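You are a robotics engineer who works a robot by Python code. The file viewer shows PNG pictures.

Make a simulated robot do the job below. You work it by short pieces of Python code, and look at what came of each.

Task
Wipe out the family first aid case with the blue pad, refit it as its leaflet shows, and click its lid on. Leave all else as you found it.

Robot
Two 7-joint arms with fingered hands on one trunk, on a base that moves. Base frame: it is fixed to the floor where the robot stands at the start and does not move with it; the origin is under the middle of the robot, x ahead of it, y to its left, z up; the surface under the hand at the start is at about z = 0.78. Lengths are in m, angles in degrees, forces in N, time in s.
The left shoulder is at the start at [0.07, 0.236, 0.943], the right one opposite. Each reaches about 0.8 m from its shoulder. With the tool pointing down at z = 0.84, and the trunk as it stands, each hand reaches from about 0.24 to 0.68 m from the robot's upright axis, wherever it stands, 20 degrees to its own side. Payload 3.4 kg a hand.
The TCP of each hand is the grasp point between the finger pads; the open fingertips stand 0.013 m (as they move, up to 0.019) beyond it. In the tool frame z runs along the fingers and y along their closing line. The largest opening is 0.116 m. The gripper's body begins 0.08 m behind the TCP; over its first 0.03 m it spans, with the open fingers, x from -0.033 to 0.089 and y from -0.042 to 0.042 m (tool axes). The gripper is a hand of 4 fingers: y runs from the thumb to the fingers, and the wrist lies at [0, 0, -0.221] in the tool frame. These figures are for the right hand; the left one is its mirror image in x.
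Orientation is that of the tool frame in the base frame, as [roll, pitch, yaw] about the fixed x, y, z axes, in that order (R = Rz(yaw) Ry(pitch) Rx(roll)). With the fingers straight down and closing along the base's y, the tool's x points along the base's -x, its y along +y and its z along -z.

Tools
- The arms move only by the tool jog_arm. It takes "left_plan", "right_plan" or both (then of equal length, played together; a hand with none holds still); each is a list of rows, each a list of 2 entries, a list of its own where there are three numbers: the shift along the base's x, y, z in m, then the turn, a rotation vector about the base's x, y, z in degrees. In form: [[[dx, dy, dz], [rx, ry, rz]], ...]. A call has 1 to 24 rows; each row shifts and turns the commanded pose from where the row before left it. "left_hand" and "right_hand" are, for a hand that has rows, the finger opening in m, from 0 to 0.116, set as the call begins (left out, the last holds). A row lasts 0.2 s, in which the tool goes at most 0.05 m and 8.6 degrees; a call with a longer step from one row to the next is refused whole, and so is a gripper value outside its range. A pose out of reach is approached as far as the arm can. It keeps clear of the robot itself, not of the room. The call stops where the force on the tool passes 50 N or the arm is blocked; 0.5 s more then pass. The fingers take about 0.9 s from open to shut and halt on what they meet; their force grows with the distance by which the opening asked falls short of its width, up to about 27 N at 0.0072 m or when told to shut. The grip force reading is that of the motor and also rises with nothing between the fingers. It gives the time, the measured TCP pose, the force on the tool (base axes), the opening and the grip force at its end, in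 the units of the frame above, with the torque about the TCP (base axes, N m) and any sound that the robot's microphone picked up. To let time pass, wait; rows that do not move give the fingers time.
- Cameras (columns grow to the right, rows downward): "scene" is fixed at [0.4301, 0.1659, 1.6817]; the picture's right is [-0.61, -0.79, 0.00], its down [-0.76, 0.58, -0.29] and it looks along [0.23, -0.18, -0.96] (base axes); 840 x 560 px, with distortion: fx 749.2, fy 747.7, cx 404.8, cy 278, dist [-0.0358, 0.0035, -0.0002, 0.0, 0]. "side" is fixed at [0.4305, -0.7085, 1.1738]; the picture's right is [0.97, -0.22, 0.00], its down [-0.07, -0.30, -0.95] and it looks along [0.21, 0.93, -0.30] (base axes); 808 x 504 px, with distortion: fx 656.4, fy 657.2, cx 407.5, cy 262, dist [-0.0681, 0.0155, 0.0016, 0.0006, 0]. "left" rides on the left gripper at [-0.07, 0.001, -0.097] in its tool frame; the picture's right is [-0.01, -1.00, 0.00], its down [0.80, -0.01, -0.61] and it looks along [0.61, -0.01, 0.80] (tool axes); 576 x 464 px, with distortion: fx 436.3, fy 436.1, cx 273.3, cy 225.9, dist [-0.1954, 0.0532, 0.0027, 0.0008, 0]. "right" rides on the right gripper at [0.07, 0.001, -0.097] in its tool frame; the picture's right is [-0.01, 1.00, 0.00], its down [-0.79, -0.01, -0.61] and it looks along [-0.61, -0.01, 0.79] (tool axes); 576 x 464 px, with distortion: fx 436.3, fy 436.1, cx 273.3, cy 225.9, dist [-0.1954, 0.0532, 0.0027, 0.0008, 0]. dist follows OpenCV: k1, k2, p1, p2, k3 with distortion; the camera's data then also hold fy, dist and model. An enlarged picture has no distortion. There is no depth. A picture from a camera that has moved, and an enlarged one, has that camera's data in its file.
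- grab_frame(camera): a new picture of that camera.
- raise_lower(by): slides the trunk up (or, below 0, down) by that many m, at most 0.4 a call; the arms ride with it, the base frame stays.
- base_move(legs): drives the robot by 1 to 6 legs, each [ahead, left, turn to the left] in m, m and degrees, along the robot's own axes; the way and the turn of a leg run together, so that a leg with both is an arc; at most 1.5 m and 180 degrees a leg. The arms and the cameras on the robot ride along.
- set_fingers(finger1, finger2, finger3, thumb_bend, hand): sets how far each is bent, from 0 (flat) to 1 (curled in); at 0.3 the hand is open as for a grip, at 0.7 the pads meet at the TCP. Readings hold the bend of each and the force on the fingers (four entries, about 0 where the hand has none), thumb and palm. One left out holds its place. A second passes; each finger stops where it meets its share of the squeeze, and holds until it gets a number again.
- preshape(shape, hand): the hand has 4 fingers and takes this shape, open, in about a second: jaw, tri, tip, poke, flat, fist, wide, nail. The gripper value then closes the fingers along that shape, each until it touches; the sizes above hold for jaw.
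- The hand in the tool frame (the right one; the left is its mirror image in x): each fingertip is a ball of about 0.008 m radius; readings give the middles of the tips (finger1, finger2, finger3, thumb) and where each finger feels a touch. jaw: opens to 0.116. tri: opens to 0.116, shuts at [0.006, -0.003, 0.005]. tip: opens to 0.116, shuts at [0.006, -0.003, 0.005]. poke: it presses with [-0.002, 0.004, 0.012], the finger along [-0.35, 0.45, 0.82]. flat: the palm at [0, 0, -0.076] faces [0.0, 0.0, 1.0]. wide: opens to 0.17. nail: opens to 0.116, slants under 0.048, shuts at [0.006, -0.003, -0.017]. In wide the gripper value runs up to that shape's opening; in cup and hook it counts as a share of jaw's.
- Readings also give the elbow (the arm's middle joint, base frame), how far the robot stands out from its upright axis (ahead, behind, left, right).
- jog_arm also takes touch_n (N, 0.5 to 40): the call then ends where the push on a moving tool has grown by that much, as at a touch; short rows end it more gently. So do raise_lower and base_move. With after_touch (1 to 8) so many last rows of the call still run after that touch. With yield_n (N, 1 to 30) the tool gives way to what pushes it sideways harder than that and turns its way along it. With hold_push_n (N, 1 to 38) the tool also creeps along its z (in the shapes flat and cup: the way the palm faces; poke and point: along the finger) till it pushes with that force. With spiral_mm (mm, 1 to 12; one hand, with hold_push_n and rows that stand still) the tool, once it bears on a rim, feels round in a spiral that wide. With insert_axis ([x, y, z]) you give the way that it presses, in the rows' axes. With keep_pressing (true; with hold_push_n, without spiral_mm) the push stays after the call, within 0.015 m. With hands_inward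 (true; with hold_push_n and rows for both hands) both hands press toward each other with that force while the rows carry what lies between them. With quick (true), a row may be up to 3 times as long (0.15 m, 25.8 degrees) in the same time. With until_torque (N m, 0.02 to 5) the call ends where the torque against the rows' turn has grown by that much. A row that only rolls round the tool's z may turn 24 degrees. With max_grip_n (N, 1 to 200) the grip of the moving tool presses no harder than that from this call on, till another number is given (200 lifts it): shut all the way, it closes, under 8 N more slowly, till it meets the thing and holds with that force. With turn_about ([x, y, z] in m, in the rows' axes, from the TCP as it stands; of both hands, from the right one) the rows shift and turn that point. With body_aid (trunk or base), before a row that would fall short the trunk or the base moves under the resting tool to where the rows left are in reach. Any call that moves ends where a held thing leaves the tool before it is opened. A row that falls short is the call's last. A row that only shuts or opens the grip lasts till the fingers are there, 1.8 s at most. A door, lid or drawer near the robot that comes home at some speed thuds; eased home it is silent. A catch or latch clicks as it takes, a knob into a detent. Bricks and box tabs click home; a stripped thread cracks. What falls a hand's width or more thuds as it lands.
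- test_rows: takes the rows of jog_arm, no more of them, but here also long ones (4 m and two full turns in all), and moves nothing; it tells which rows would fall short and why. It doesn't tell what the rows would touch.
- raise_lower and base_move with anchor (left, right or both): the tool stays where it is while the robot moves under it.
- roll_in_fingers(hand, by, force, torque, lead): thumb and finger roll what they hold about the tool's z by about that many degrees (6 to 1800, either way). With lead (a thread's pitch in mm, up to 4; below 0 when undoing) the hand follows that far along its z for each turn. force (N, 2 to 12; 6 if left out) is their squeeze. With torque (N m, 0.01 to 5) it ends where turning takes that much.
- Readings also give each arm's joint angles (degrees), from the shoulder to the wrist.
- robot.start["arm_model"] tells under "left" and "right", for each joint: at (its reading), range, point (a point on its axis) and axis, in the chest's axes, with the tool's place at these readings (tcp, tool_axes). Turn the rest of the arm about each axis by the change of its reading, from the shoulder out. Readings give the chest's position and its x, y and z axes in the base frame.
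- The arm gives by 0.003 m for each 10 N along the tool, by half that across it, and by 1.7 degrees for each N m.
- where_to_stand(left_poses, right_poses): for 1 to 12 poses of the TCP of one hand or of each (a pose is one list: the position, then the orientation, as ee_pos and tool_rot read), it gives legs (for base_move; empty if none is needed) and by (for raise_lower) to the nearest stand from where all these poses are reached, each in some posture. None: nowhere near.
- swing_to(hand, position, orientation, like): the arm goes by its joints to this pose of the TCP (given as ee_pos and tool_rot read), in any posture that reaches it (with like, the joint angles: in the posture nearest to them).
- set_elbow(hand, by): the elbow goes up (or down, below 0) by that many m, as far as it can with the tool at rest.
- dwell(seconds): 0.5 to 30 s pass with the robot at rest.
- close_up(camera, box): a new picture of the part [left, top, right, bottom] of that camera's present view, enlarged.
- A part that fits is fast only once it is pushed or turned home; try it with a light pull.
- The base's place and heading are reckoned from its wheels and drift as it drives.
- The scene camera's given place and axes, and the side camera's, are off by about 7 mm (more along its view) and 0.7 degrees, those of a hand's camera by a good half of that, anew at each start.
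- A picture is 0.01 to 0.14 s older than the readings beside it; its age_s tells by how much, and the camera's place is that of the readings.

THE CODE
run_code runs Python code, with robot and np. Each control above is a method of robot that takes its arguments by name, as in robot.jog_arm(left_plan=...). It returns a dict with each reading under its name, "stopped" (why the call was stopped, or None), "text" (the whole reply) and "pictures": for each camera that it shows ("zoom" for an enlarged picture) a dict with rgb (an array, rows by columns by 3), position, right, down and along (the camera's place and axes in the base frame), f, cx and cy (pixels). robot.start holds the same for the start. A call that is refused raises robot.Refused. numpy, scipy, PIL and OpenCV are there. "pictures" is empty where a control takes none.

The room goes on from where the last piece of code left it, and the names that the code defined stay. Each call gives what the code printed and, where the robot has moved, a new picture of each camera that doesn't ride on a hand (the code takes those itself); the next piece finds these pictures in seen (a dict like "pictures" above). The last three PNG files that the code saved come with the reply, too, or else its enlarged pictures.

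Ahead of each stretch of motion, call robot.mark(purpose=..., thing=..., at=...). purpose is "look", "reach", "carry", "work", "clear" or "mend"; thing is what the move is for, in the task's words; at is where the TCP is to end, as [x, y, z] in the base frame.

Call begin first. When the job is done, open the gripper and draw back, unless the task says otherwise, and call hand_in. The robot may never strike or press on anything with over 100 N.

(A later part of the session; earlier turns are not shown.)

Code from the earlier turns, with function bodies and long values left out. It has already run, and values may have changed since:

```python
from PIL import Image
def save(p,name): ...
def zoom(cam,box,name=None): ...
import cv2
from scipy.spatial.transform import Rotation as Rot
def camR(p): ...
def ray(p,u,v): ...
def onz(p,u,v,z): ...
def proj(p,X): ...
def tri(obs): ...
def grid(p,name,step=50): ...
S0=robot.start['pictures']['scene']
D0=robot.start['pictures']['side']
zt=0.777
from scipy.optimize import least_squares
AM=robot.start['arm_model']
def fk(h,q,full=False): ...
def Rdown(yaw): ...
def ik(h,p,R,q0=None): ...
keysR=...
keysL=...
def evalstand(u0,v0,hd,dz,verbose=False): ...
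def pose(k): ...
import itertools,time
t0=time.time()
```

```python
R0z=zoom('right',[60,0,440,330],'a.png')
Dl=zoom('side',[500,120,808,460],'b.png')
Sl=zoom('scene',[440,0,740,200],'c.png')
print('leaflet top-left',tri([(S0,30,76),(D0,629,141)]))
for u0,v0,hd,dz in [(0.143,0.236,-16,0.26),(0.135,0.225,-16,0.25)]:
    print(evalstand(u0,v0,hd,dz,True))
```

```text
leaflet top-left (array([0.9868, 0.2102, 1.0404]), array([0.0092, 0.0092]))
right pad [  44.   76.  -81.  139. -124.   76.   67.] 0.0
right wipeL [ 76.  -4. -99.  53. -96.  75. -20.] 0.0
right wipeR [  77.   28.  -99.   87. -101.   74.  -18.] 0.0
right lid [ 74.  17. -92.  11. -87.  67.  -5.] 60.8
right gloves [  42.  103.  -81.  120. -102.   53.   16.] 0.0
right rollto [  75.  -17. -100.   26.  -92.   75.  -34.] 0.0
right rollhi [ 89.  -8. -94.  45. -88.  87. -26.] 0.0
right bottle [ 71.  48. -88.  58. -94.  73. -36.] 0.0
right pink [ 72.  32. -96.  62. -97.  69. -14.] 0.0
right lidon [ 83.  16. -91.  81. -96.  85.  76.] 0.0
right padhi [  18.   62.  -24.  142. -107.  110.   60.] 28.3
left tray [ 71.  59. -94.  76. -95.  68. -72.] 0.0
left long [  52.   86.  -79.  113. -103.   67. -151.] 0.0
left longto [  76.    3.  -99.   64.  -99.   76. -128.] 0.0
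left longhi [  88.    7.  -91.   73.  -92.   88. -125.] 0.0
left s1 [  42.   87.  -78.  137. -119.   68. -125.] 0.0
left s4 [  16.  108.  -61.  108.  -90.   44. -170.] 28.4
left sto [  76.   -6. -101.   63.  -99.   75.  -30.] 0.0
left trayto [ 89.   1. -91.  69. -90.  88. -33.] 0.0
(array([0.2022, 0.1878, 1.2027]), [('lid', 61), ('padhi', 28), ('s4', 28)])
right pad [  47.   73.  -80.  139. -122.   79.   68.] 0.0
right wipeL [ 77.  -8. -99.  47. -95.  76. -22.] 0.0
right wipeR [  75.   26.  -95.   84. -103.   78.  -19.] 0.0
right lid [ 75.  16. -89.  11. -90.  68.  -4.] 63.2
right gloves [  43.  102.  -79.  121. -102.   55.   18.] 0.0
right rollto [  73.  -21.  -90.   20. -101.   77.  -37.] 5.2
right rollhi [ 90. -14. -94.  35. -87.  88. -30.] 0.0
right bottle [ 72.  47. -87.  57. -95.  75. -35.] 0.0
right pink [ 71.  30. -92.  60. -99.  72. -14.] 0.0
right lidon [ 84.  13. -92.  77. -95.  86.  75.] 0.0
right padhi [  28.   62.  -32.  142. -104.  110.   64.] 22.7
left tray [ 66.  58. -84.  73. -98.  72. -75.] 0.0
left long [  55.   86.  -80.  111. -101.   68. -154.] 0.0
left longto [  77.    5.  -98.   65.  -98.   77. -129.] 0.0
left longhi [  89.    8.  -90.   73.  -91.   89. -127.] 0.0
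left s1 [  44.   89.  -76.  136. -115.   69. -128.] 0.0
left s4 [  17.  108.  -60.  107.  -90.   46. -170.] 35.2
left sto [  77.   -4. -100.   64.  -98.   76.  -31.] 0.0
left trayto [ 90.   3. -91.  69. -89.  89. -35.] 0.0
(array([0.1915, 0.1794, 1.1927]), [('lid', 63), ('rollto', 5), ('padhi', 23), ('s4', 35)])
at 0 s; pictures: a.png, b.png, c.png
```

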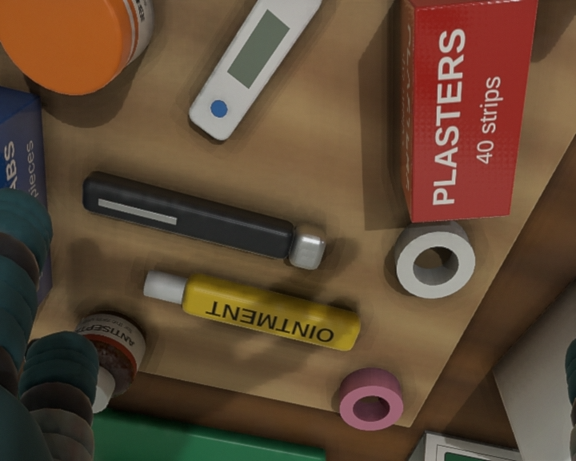

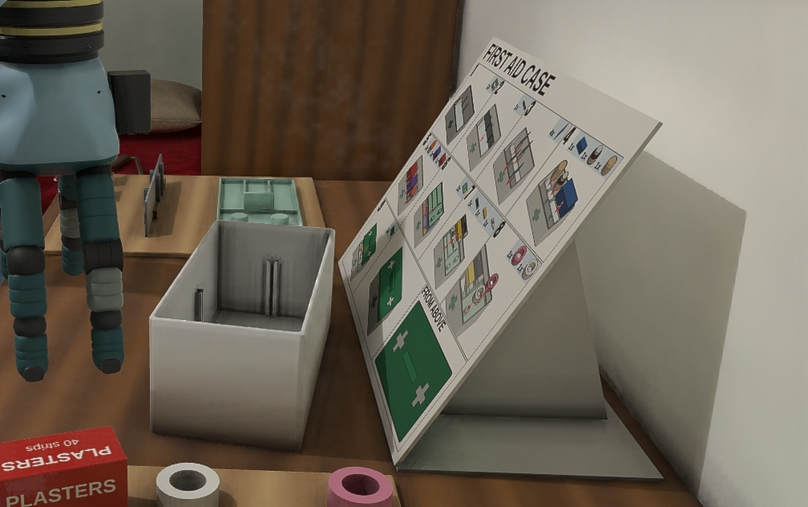

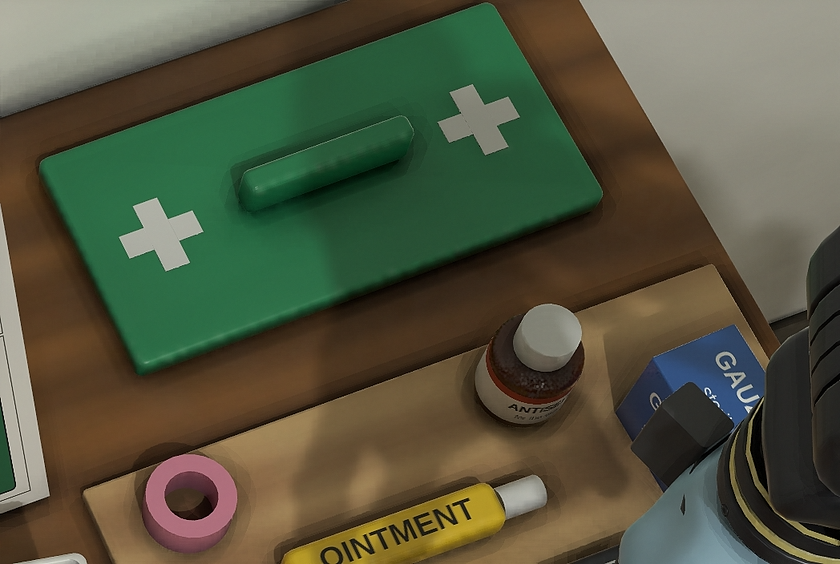

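```python
ST=dict(robot.start)
def upd(r):
    for k,v in r.items():
        if k not in('pictures',): ST[k]=v
    return r
def brief(r,h=None):
    s=f"t={r['t']} stopped={r['stopped']}"
    for hh in ([h] if h else ['left','right']):
        if hh+'_ee_pos' in r:
            s+=f"\n {hh}: p={np.array(r[hh+'_ee_pos'])} rot={r[hh+'_tool_rot']} F={r[hh+'_ft_force']} T={r[hh+'_torque']} gap={r[hh+'_finger_gap']} grip={r[hh+'_finger_force']} q={r[hh+'_joint angles']}"
    print(s)
robot.mark(purpose='reach',thing='blue pad',at=[0.40,-0.114,0.83])
r=upd(robot.raise_lower(by=0.26,anchor='both'));print(r['text'])
r=upd(robot.base_move(legs=[[0.178,0.212,-16]]));print(r['text'])
L1=robot.grab_frame(camera='left')['pictures']['left']; save(L1,'a.png')
R1=robot.grab_frame(camera='right')['pictures']['right']; save(R1,'b.png')
```

```text
t: 4.2
left_ee_pos: [0.4916, 0.1803, 1.0227]
left_tool_rot: [180.0, -0.1, -180.0]
left_ft_force: [0.5, 0.2, -0.3]
left_torque: [0.04, 0.0, -0.01]
left_finger_gap: 0.1158
left_finger_force: 0.1
left_shape: jaw
left_bend: [0.3, 0.3, 0.3, 0.3]
left_finger forces: [0.1, 0.0, 0.1, 0.0, 0.1, 0.0]
left_fingertips: [[-0.0192, 0.0667, 0.0052], [0.0198, 0.0655, 0.0057], [0.0188, -0.0659, 0.004], [-0.0192, -0.0659, 0.0054]]
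left_joint angles: [110.2, 42.6, -107.8, 97.4, -75.9, 84.4, -38.2]
left_elbow: [0.2786, 0.4019, 1.2686]
right_ee_pos: [0.4758, -0.216, 0.9707]
right_tool_rot: [179.9, -0.2, 180.0]
right_ft_force: [0.1, -0.2, 0.4]
right_torque: [0.06, 0.01, 0.0]
right_finger_gap: 0.1156
right_finger_force: 0.0
right_shape: jaw
right_bend: [0.3, 0.3, 0.3, 0.3]
right_finger forces: [0.0, 0.0, 0.0, 0.0, 0.0, 0.0]
right_fingertips: [[0.0188, 0.066, 0.005], [-0.0188, 0.0666, 0.0043], [-0.0188, -0.0666, 0.0052], [0.0189, -0.0661, 0.0055]]
right_joint angles: [95.8, 52.1, -98.4, 103.8, -87.5, 85.5, 141.3]
right_elbow: [0.2606, -0.4345, 1.2123]
trunk travel left (down, up): [-0.71, 0.23]
robot x, y, heading: [-0.0028, 0.0033, -0.1]
stands out: [0.587, 0.263, 0.473, 0.503]
chest position: [0.0033, -0.0005, 1.2014]
chest axes: [[1.0, 0.0, -0.003], [0.0, 1.0, 0.0002], [0.003, -0.0002, 1.0]]
t: 6.9
left_ee_pos: [0.7289, 0.2225, 1.0242]
left_tool_rot: [-180.0, -0.1, 163.6]
left_ft_force: [-0.2, -0.3, 0.4]
left_torque: [0.01, 0.0, 0.0]
left_finger_gap: 0.1158
left_finger_force: 0.1
left_shape: jaw
left_bend: [0.3, 0.3, 0.3, 0.3]
left_finger forces: [0.0, 0.0, 0.0, 0.0, 0.0, 0.0]
left_fingertips: [[-0.0192, 0.0667, 0.0052], [0.0198, 0.0655, 0.0057], [0.0188, -0.0659, 0.004], [-0.0192, -0.0659, 0.0054]]
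left_joint angles: [110.3, 42.6, -107.8, 97.5, -75.8, 84.5, -38.1]
left_elbow: [0.5866, 0.4943, 1.2678]
right_ee_pos: [0.599, -0.1531, 0.9703]
right_tool_rot: [-179.9, -0.1, 163.6]
right_ft_force: [0.7, -1.4, 0.0]
right_torque: [0.01, -0.01, 0.02]
right_finger_gap: 0.1156
right_finger_force: 0.0
right_shape: jaw
right_bend: [0.3, 0.3, 0.3, 0.3]
right_finger forces: [0.0, 0.1, 0.0, 0.0, 0.0, 0.0]
right_fingertips: [[0.0188, 0.066, 0.005], [-0.0188, 0.0666, 0.0043], [-0.0188, -0.0666, 0.0052], [0.0189, -0.0661, 0.0055]]
right_joint angles: [95.9, 52.2, -98.3, 103.9, -87.4, 85.5, 141.3]
right_elbow: [0.3361, -0.3, 1.215]
trunk travel left (down, up): [-0.708, 0.232]
robot x, y, heading: [0.208, 0.1923, -16.5]
stands out: [0.586, 0.263, 0.473, 0.503]
chest position: [0.2106, 0.1877, 1.2002]
chest axes: [[0.9594, -0.282, -0.0024], [0.282, 0.9594, 0.0004], [0.0022, -0.0011, 1.0]]
at 7 s; pictures: scene, side, a.png, b.png
```

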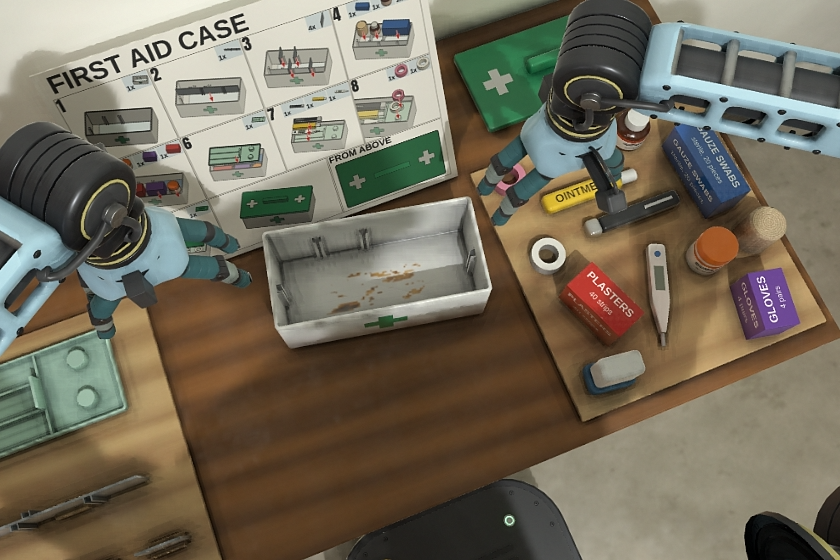

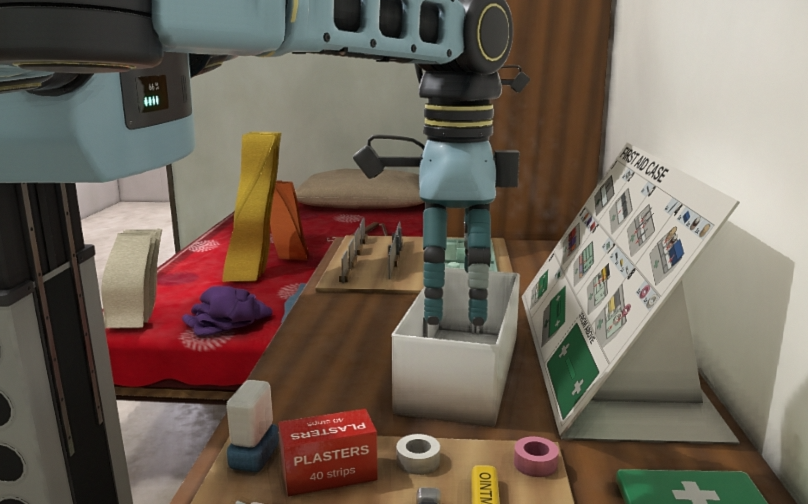

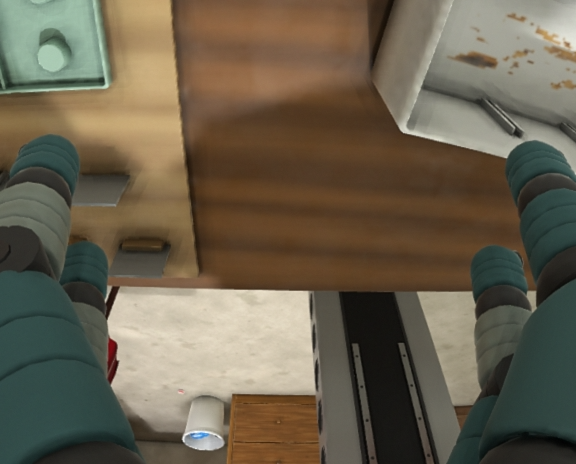

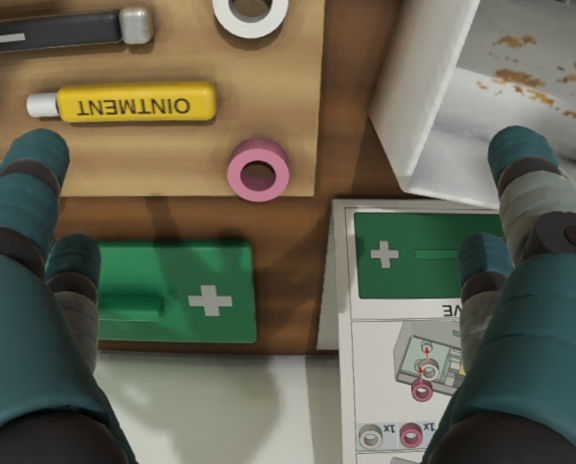

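```python
SIZE={'scene':(840,560),'side':(808,504),'left':(576,464),'right':(576,464)}
def hires(cam,s=3,box=None):
    """stitch enlarged tiles to one undistorted picture, s times the camera's scale"""
    W,H=SIZE[cam]
    base=robot.grab_frame(camera=cam)['pictures'][cam]
    if box is None: box=[0,0,W,H]
    f=base['f']*s
    R=camR(base)
    cs=[]
    for u,v in[(box[0],box[1]),(box[2],box[1]),(box[0],box[3]),(box[2],box[3])]:
        d=R@ray(base,u,v)[1];cs.append(d[:2]/d[2]*f)
    cs=np.array(cs);lo=np.floor(cs.min(0));hi=np.ceil(cs.max(0))
    Wn,Hn=(hi-lo).astype(int);cx,cy=-lo
    acc=np.zeros((Hn,Wn,3),np.float32);wt=np.zeros((Hn,Wn),np.float32)
    tw,th=W/s,H/s
    nx=max(1,int(np.ceil(((box[2]-box[0])-tw)/(tw*0.85)))+1);ny=max(1,int(np.ceil(((box[3]-box[1])-th)/(th*0.85)))+1)
    for x in np.linspace(box[0],max(box[0],box[2]-tw),nx):
        for y in np.linspace(box[1],max(box[1],box[3]-th),ny):
            x=min(x,W-tw);y=min(y,H-th)
            t=robot.close_up(camera=cam,box=[int(x),int(y),min(W,int(x+tw)),min(H,int(y+th))])['pictures']['zoom']
            k=f/t['f'];M=np.array([[k,0,cx-k*t['cx']],[0,k,cy-k*t['cy']]])
            im=np.asarray(t['rgb'],np.float32);h_,w_=im.shape[:2]
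            w0=np.outer(np.minimum(np.arange(h_)+1,np.arange(h_)[::-1]+1).clip(0,60),np.minimum(np.arange(w_)+1,np.arange(w_)[::-1]+1).clip(0,60)).astype(np.float32)
            w1=cv2.warpAffine(w0,M,(Wn,Hn));acc+=cv2.warpAffine(im,M,(Wn,Hn),flags=cv2.INTER_CUBIC,borderMode=cv2.BORDER_REPLICATE)*w1[...,None];wt+=w1
    rgb=(acc/np.maximum(wt,1e-3)[...,None]).clip(0,255).astype(np.uint8)
    p=dict(rgb=rgb,position=np.array(base['position']),right=np.array(base['right']),down=np.array(base['down']),along=np.array(base['along']),f=f,cx=cx,cy=cy,cam=cam)
    if cam in('left','right'):
        p['tcp']=np.array(ST[cam+'_ee_pos']);p['rot']=np.array(ST[cam+'_tool_rot'])
    return p
def crop(p,box,scale=1.0):
    x0,y0,x1,y1=[int(round(v)) for v in box]
    M=np.array([[scale,0,-x0*scale],[0,scale,-y0*scale]],float)
    q=dict(p);q['rgb']=cv2.warpAffine(p['rgb'],M,(int((x1-x0)*scale),int((y1-y0)*scale)),flags=cv2.INTER_CUBIC)
    q['f']=p['f']*scale;q['cx']=(p['cx']-x0)*scale;q['cy']=(p['cy']-y0)*scale
    if 'fy' in p:q['fy']=p['fy']*scale
    return q
t0=time.time()
HS=hires('scene',4);print(time.time()-t0,HS['rgb'].shape)
HD=hires('side',4,[200,130,808,504]);print(time.time()-t0,HD['rgb'].shape)
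HL1=hires('left',2);HR1=hires('right',2);print(time.time()-t0,HL1['rgb'].shape)
save(HL1,'a.png');save(HR1,'b.png');save(crop(HS,[1850,330,3420,1750],0.75),'c.png')
```

```text
29.145853281021118 (2283, 3416, 3)
43.40923500061035 (1539, 2495, 3)
53.73610591888428 (1086, 1344, 3)
at 7 s; pictures: a.png, b.png, c.png
```

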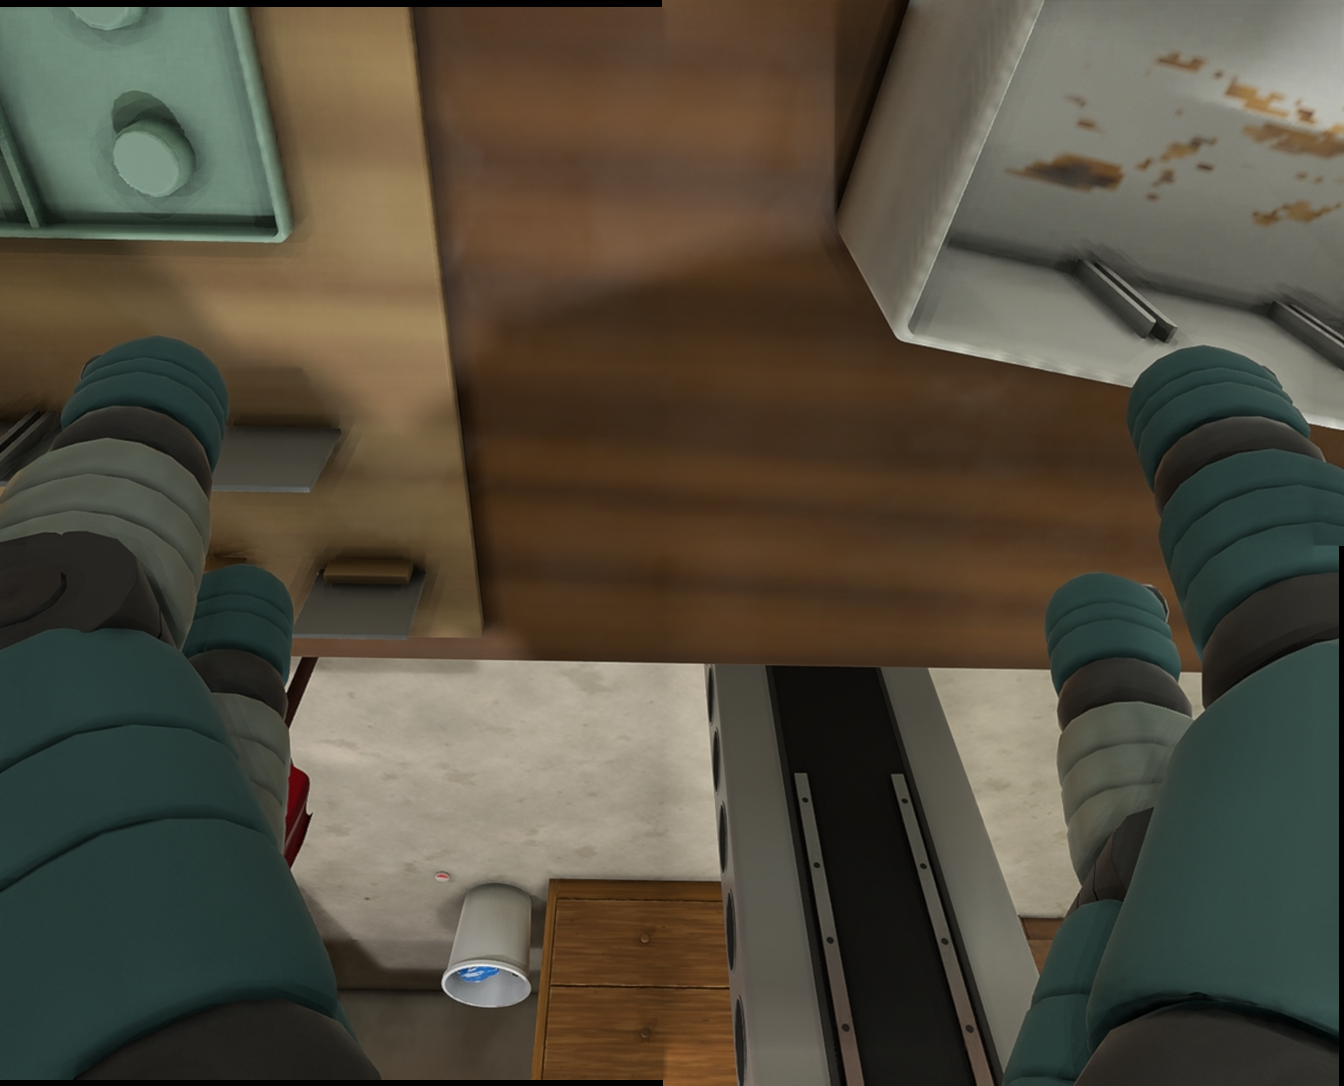

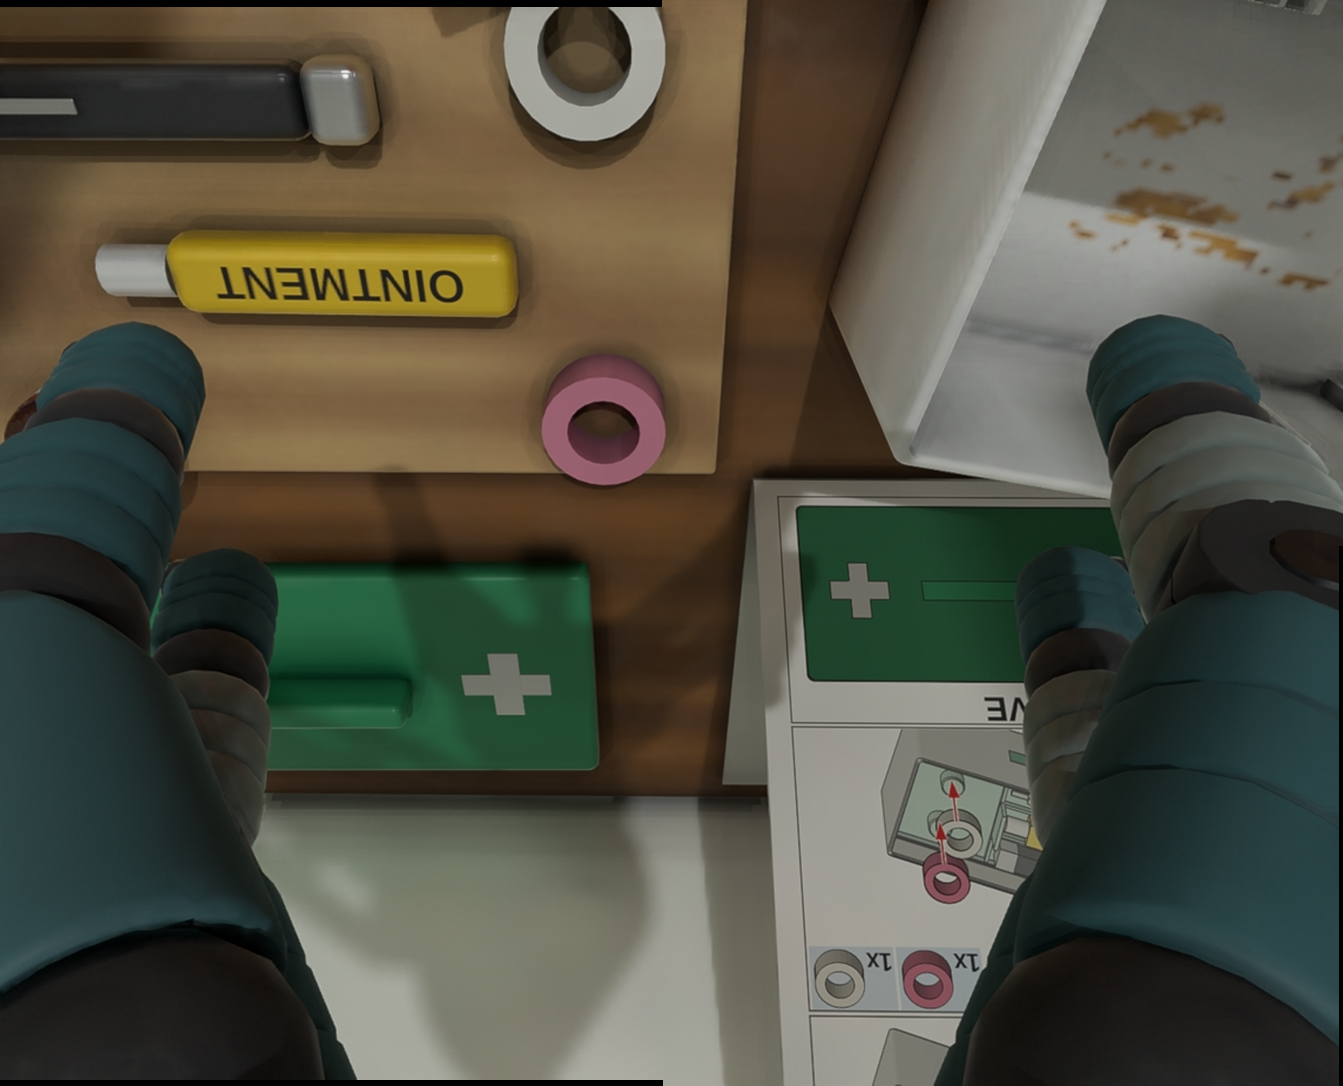

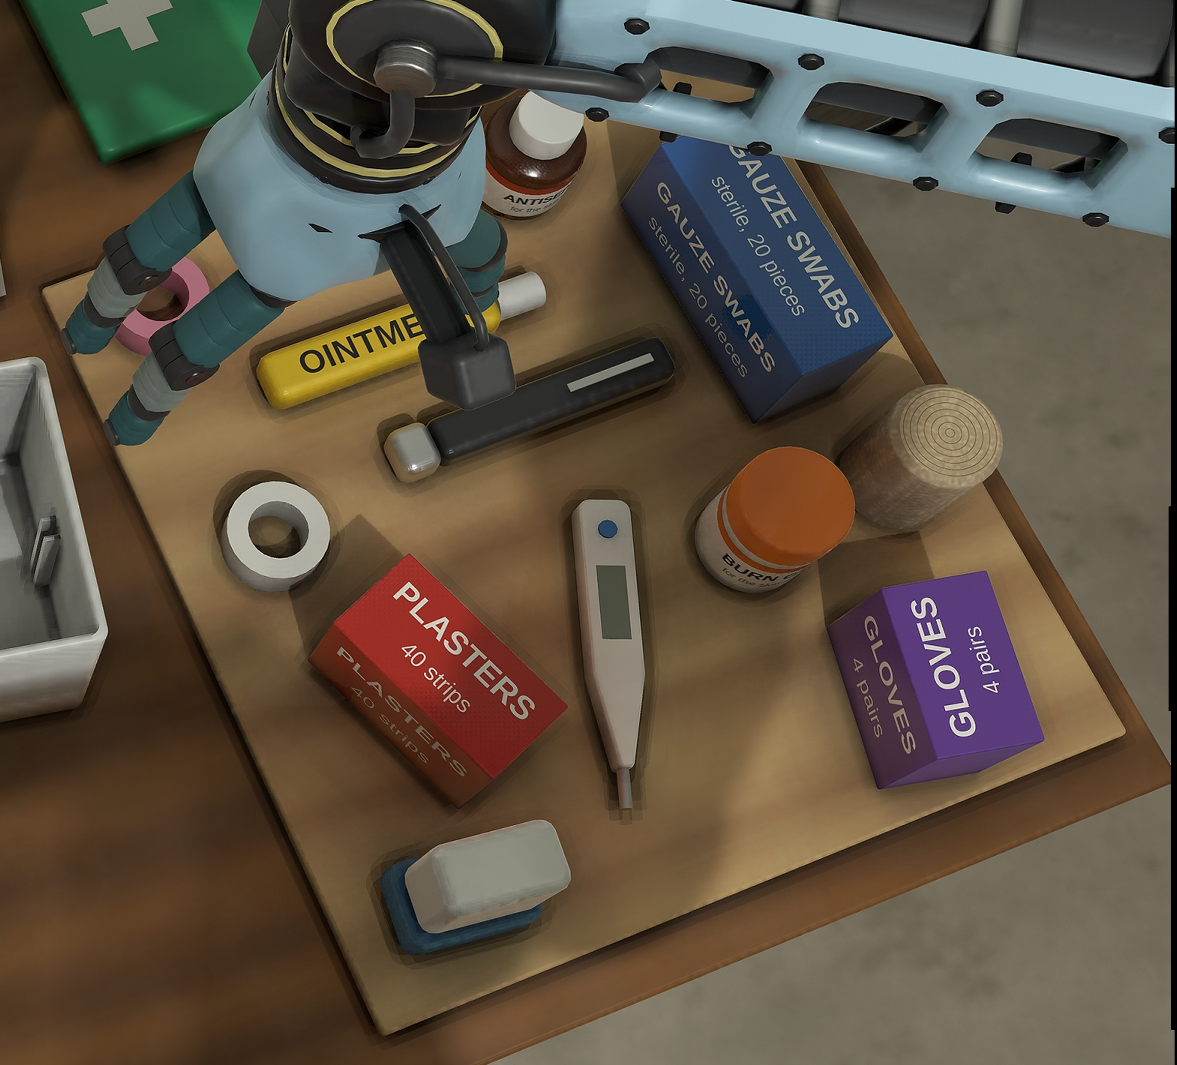

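```python
save(crop(HS,[1000,740,2100,1480],1.0),'a.png')
save(crop(HS,[0,1150,1000,2283],1.0),'b.png')
save(crop(HD,[400,300,1400,750],1.3),'c.png')
```

```text
at 7 s; pictures: a.png, b.png, c.png
```

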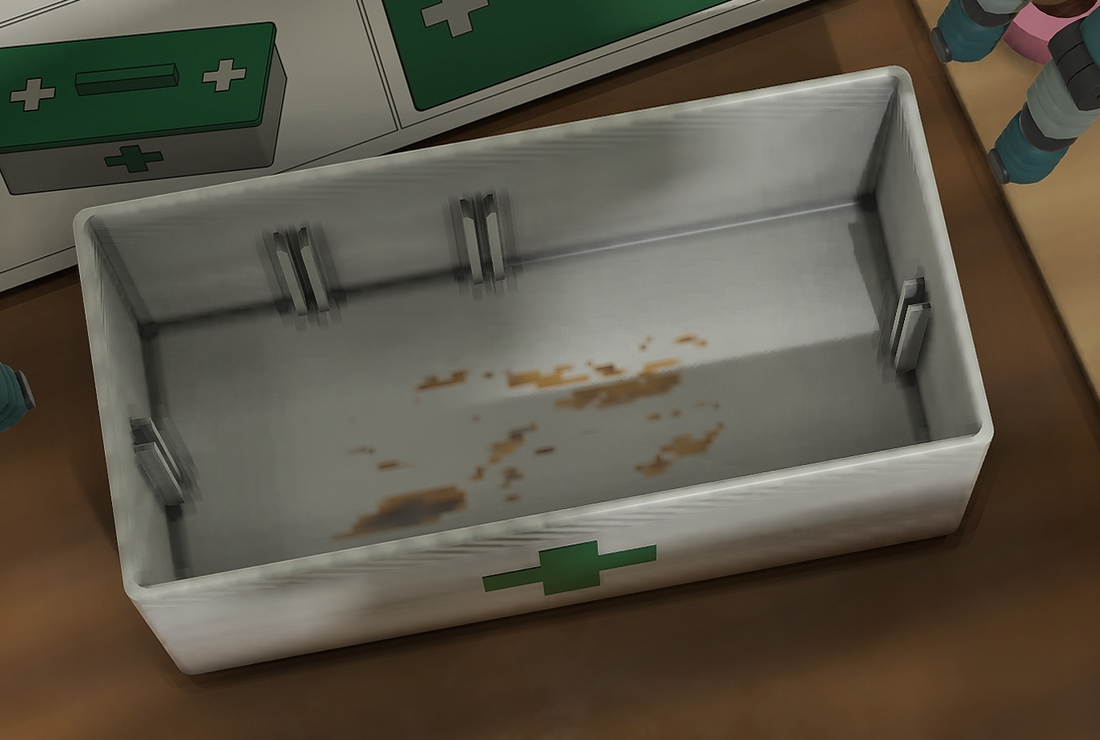

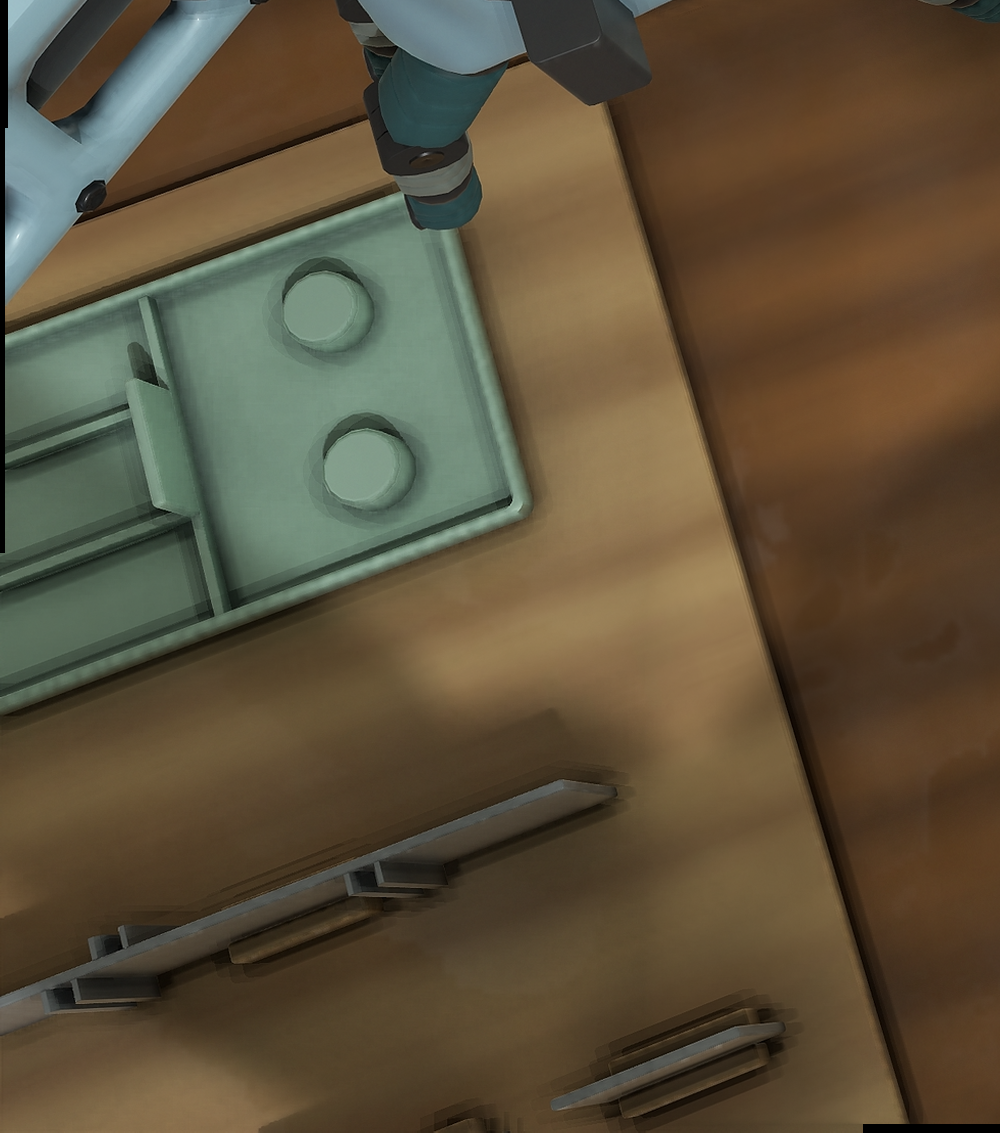

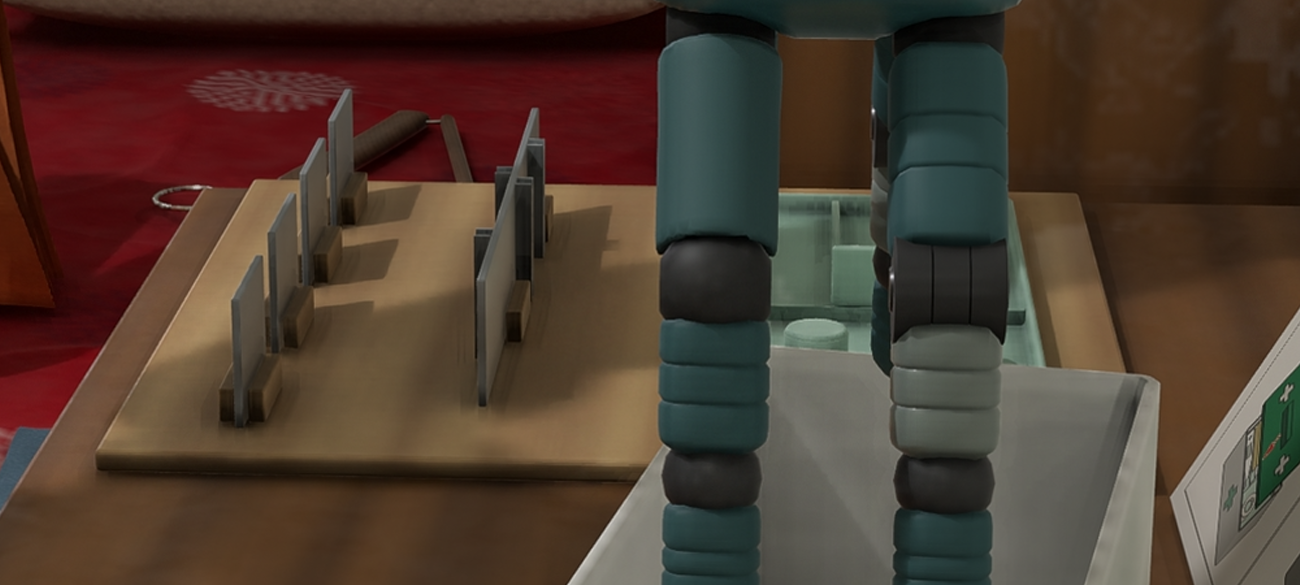

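```python
CAL={c:np.zeros(6) for c in SIZE}   # rotvec (rad), shift (m) in the camera's own axes
def fix(p,c=None,extra=None):
    c=CAL[p['cam']] if c is None else c
    if extra is not None: c=c+extra
    R=camR(p);U,_,Vt=np.linalg.svd(R);R=U@Vt
    q=dict(p);q['position']=np.array(p['position'])+R.T@c[3:]
    Rn=Rot.from_rotvec(c[:3]).as_matrix().T@R
    q['right'],q['down'],q['along']=Rn
    return q
def rect(p,X,e1,e2,hw,hh,res):
    a=np.arange(-hw,hw+res/2,res);b=np.arange(-hh,hh+res/2,res)
    A,B=np.meshgrid(a,b);Pw=X+A[...,None]*e1+B[...,None]*e2
    uv=proj(p,Pw.reshape(-1,3)).reshape(A.shape+(2,)).astype(np.float32)
    return cv2.remap(np.asarray(p['rgb']),uv[...,0],uv[...,1],cv2.INTER_LINEAR)
def basis(n):
    n=np.array(n,float);n/=np.linalg.norm(n)
    e1=np.cross(n,[0,0,1.]) if abs(n[2])<0.99 else np.array([0,-1.,0])
    e1/=np.linalg.norm(e1);return e1,np.cross(e1,n)
def prep(im,sg=12):
    g=cv2.GaussianBlur(im.astype(np.float32),(0,0),1.0);g=np.log(g+15)
    return g-cv2.GaussianBlur(g,(0,0),sg)
def match(pa,pb,X,n=(0,0,1),w=0.012,s=0.015,res=0.0003):
    e1,e2=basis(n)
    A=prep(rect(pa,X,e1,e2,w+10*res,w+10*res,res))[10:-10,10:-10];B=prep(rect(pb,X,e1,e2,w+s,w+s,res))
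    C=cv2.matchTemplate(B,A,cv2.TM_CCOEFF_NORMED);j,i=np.unravel_index(C.argmax(),C.shape)
    if not(0<j<C.shape[0]-1 and 0<i<C.shape[1]-1): return None,0
    di=0.5*(C[j,i-1]-C[j,i+1])/(C[j,i-1]-2*C[j,i]+C[j,i+1]);dj=0.5*(C[j-1,i]-C[j+1,i])/(C[j-1,i]-2*C[j,i]+C[j+1,i])
    da=(-(w+s)+(i+di)*res)+w;db=(-(w+s)+(j+dj)*res)+w
    return proj(pb,X+da*e1+db*e2),C[j,i]
V={'S':HS,'D':HD,'L1':HL1,'R1':HR1}
def topview(p,c,z,hw,hh,res=0.0004,yaw=-16):
    a=np.radians(yaw);u=np.array([np.cos(a),np.sin(a),0]);v=np.array([-np.sin(a),np.cos(a),0])
    return rect(p,np.array([c[0],c[1],z]),-v,-u,hw,hh,res)
ims=[topview(fix(V[k]),(0.64,-0.12),0.79,0.28,0.16,0.0007) for k in('S','D','R1')]
Image.fromarray(np.vstack(ims)).save('a.png')
save(crop(HD,[0,0,2495,1539],0.55),'b.png')
```

```text
at 7 s; pictures: a.png, b.png
```

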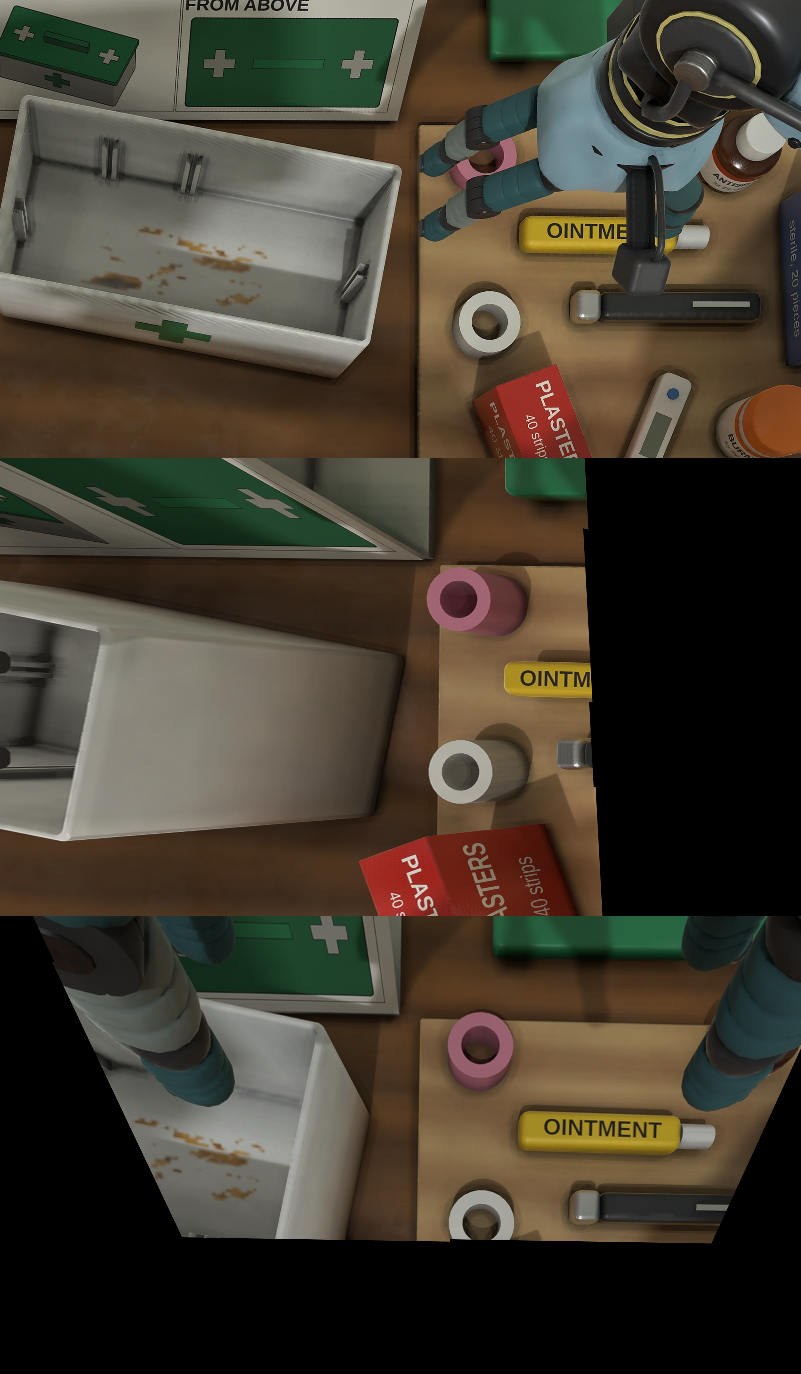

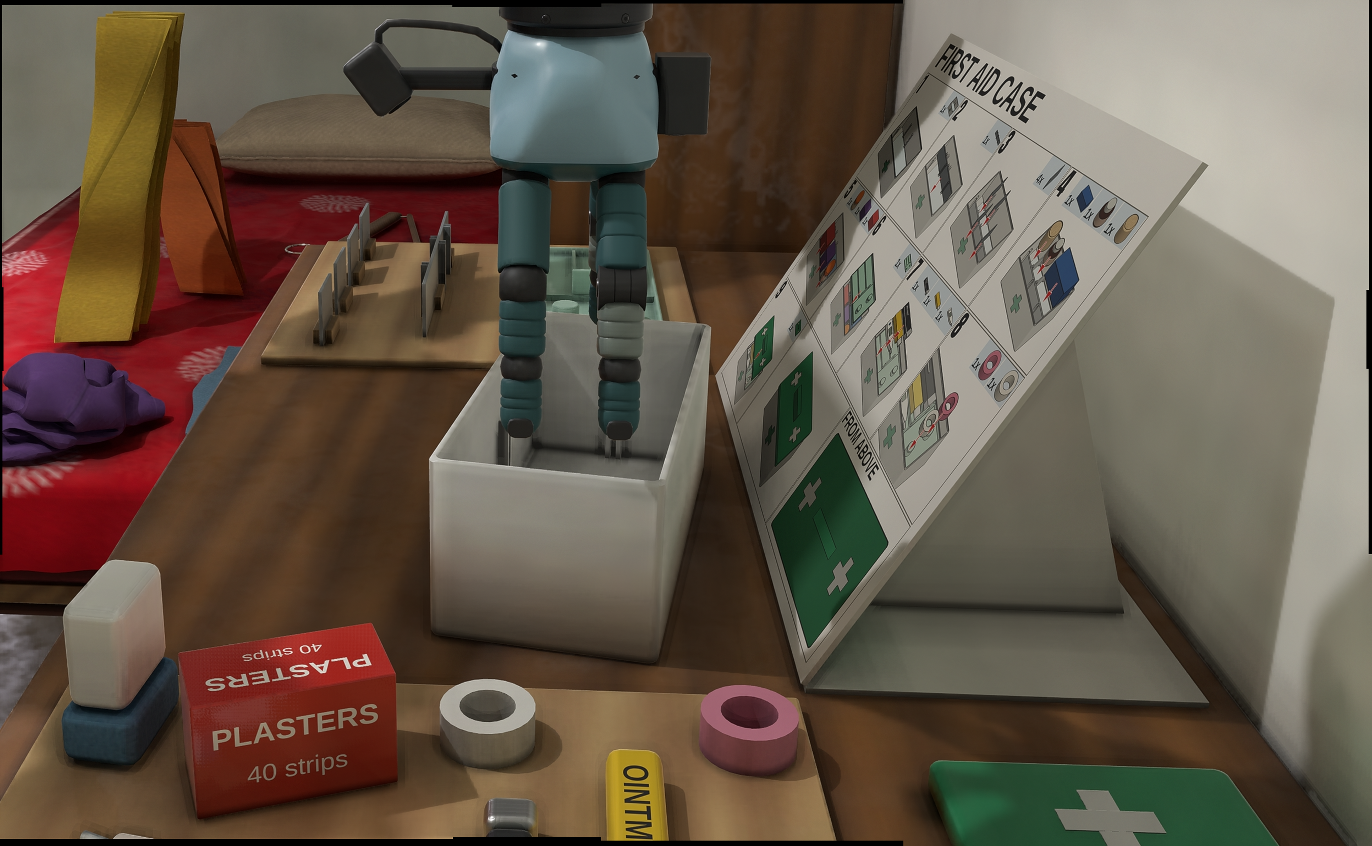

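```python
PTS={}  # name -> dict(X,n,obs{view:(u,v)},ref)
def onplane(p,u,v,X0,n):
    o,d=ray(p,u,v);return o+d*((np.array(X0)-o)@n)/(d@n)
A_=np.array([0.8344,0.2579,0.777]);B_=np.array([0.7191,-0.143,0.777]);C_=np.array([0.9868,0.2102,1.0404])
nl=np.cross(B_-A_,C_-A_);nl/=np.linalg.norm(nl);nl*=np.sign(nl[2]);print(nl)
def addpt(name,ref,uv,z=None,plane=None,w=0.012):
    p=fix(V[ref])
    if plane is None: X=onz(p,*uv,z);n=np.array([0,0,1.])
    else: X=onplane(p,*uv,*plane);n=plane[1]
    PTS[name]=dict(X=X,n=n,ref=ref,obs={ref:np.array(uv,float)},w=w)
def automatch(names,views,s=0.02,thr=0.6,verbose=True):
    for nme in names:
        P_=PTS[nme]
        if P_.get('ref') is None: continue
        pa=fix(V[P_['ref']]);X=onplane(pa,*P_['obs'][P_['ref']],P_['X'],P_['n']);out=[]
        for k in views:
            if k==P_['ref']:continue
            pb=fix(V[k]);uv=proj(pb,X);H,W=pb['rgb'].shape[:2]
            if not(0<uv[0]<W and 0<uv[1]<H) or (X-pb['position'])@pb['along']<0.02: continue
            m,c=match(pa,pb,X,P_['n'],P_['w'],s)
            if m is not None and c>thr: P_['obs'][k]=m
            elif k in P_['obs']: del P_['obs'][k]
            out.append(f'{k}:{c:.2f}')
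        if verbose: print(nme,X,out)
addpt('oint','S',(2320,797),0.80);addpt('white','S',(2221,1033),0.80,w=0.02);addpt('plast','S',(2440,1180),0.83);addpt('plast2','S',(2500,1250),0.83)
addpt('lidx','R1',(506,684),0.79,w=0.025);addpt('pink','R1',(603,431),0.80,w=0.02)
for i,uv in enumerate([(1410,1245),(1510,1190),(1620,1125),(1680,1185),(1445,1120),(1540,1118)]): addpt(f'stain{i}','S',uv,0.78,w=0.009)
addpt('pegF','S',(362,1618),0.80,w=0.011)
for i,uv in enumerate([(1455,750),(1775,660),(1500,605),(1610,570),(1630,300),(1700,260),(1540,150),(1230,290),(1300,530),(1120,830),(950,640),(860,410),(560,200),(900,130),(300,320),(1640,420)]): addpt(f'leaf{i}','S',uv,plane=(A_,nl),w=0.018)
automatch(list(PTS),V,s=0.025,thr=0.5)
def addman(name,obs):
    X,e=tri([(fix(V[k]),*uv) for k,uv in obs.items()])
    PTS[name]=dict(X=X,ref=None,obs={k:np.array(v,float) for k,v in obs.items()});print(name,X,e)
dD=lambda u,v:(400+u/1.3,300+v/1.3)
addman('longTR',{'S':(562,1933),'D':dD(482,279),'L1':(307,490)})
addman('s1TR',{'S':(737,2179),'D':dD(236,299),'L1':(408,637)})
addman('s1TL',{'S':(553,2255),'D':dD(260,257)})
```

```text
[-0.8219  0.2364  0.5183]
oint [ 0.6004 -0.236   0.8   ] ['D:0.88', 'R1:0.93']
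white [ 0.5594 -0.1591  0.8   ] ['D:0.77', 'R1:0.39']
plast [ 0.4807 -0.1694  0.83  ] ['D:0.95']
plast2 [ 0.454  -0.1691  0.83  ] ['D:0.92']
lidx [ 0.8068 -0.2783  0.79  ] ['S:0.83', 'D:0.45']
pink [ 0.6855 -0.1908  0.8   ] ['S:0.48', 'D:0.77']
stain0 [0.6632 0.079  0.78  ] ['D:0.29', 'L1:0.95']
stain1 [0.6585 0.0437 0.78  ] ['D:0.22', 'L1:0.99', 'R1:0.59']
stain2 [0.6544 0.0035 0.78  ] ['D:0.31', 'L1:0.90', 'R1:0.98']
stain3 [0.6273 0.0005 0.78  ] ['D:0.24', 'L1:0.96', 'R1:0.97']
stain4 [0.6893 0.0462 0.78  ] ['D:0.21', 'L1:0.99', 'R1:0.89']
stain5 [0.6716 0.022  0.78  ] ['D:0.24', 'L1:0.98', 'R1:0.98']
pegF [0.754  0.3912 0.8   ] ['D:0.61', 'L1:0.58']
leaf0 [ 0.776  -0.0244  0.8132] ['D:0.89', 'R1:0.00']
leaf1 [ 0.7418 -0.1263  0.8054] ['D:0.88', 'R1:0.97']
leaf2 [ 0.7912 -0.0556  0.8515] ['D:0.90', 'R1:0.45']
leaf3 [ 0.7806 -0.0899  0.8503] ['D:0.95', 'R1:0.94']
leaf4 [ 0.8157 -0.125   0.922 ] ['D:0.91', 'R1:0.71']
leaf5 [ 0.8118 -0.1475  0.9261] ['D:0.88', 'R1:0.94']
leaf6 [ 0.846  -0.117   0.9664] ['D:0.93']
leaf7 [ 0.8671 -0.0255  0.9581] ['D:0.87', 'R1:0.00']
leaf8 [ 0.8289 -0.0129  0.8918] ['D:0.84', 'R1:0.19']
leaf9 [0.8126 0.076  0.8253] ['D:0.66']
leaf10 [0.8601 0.0886 0.895 ] ['D:0.85']
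leaf11 [0.8972 0.0761 0.9594] ['D:0.92']
leaf12 [0.9499 0.1117 1.0268] ['D:0.91']
leaf13 [0.9212 0.0306 1.0182] ['D:0.94']
leaf14 [0.9655 0.1813 1.0197] ['D:0.92']
leaf15 [ 0.7981 -0.115   0.8894] ['D:0.85', 'R1:0.96']
longTR [0.6413 0.3843 0.8315] [0.0069 0.0071 0.0019]
s1TR [0.5569 0.3798 0.8325] [0.0059 0.0068 0.0017]
s1TL [0.5717 0.4291 0.8304] [0.0068 0.0068]
at 7 s; pictures: none, as the robot has not moved
```

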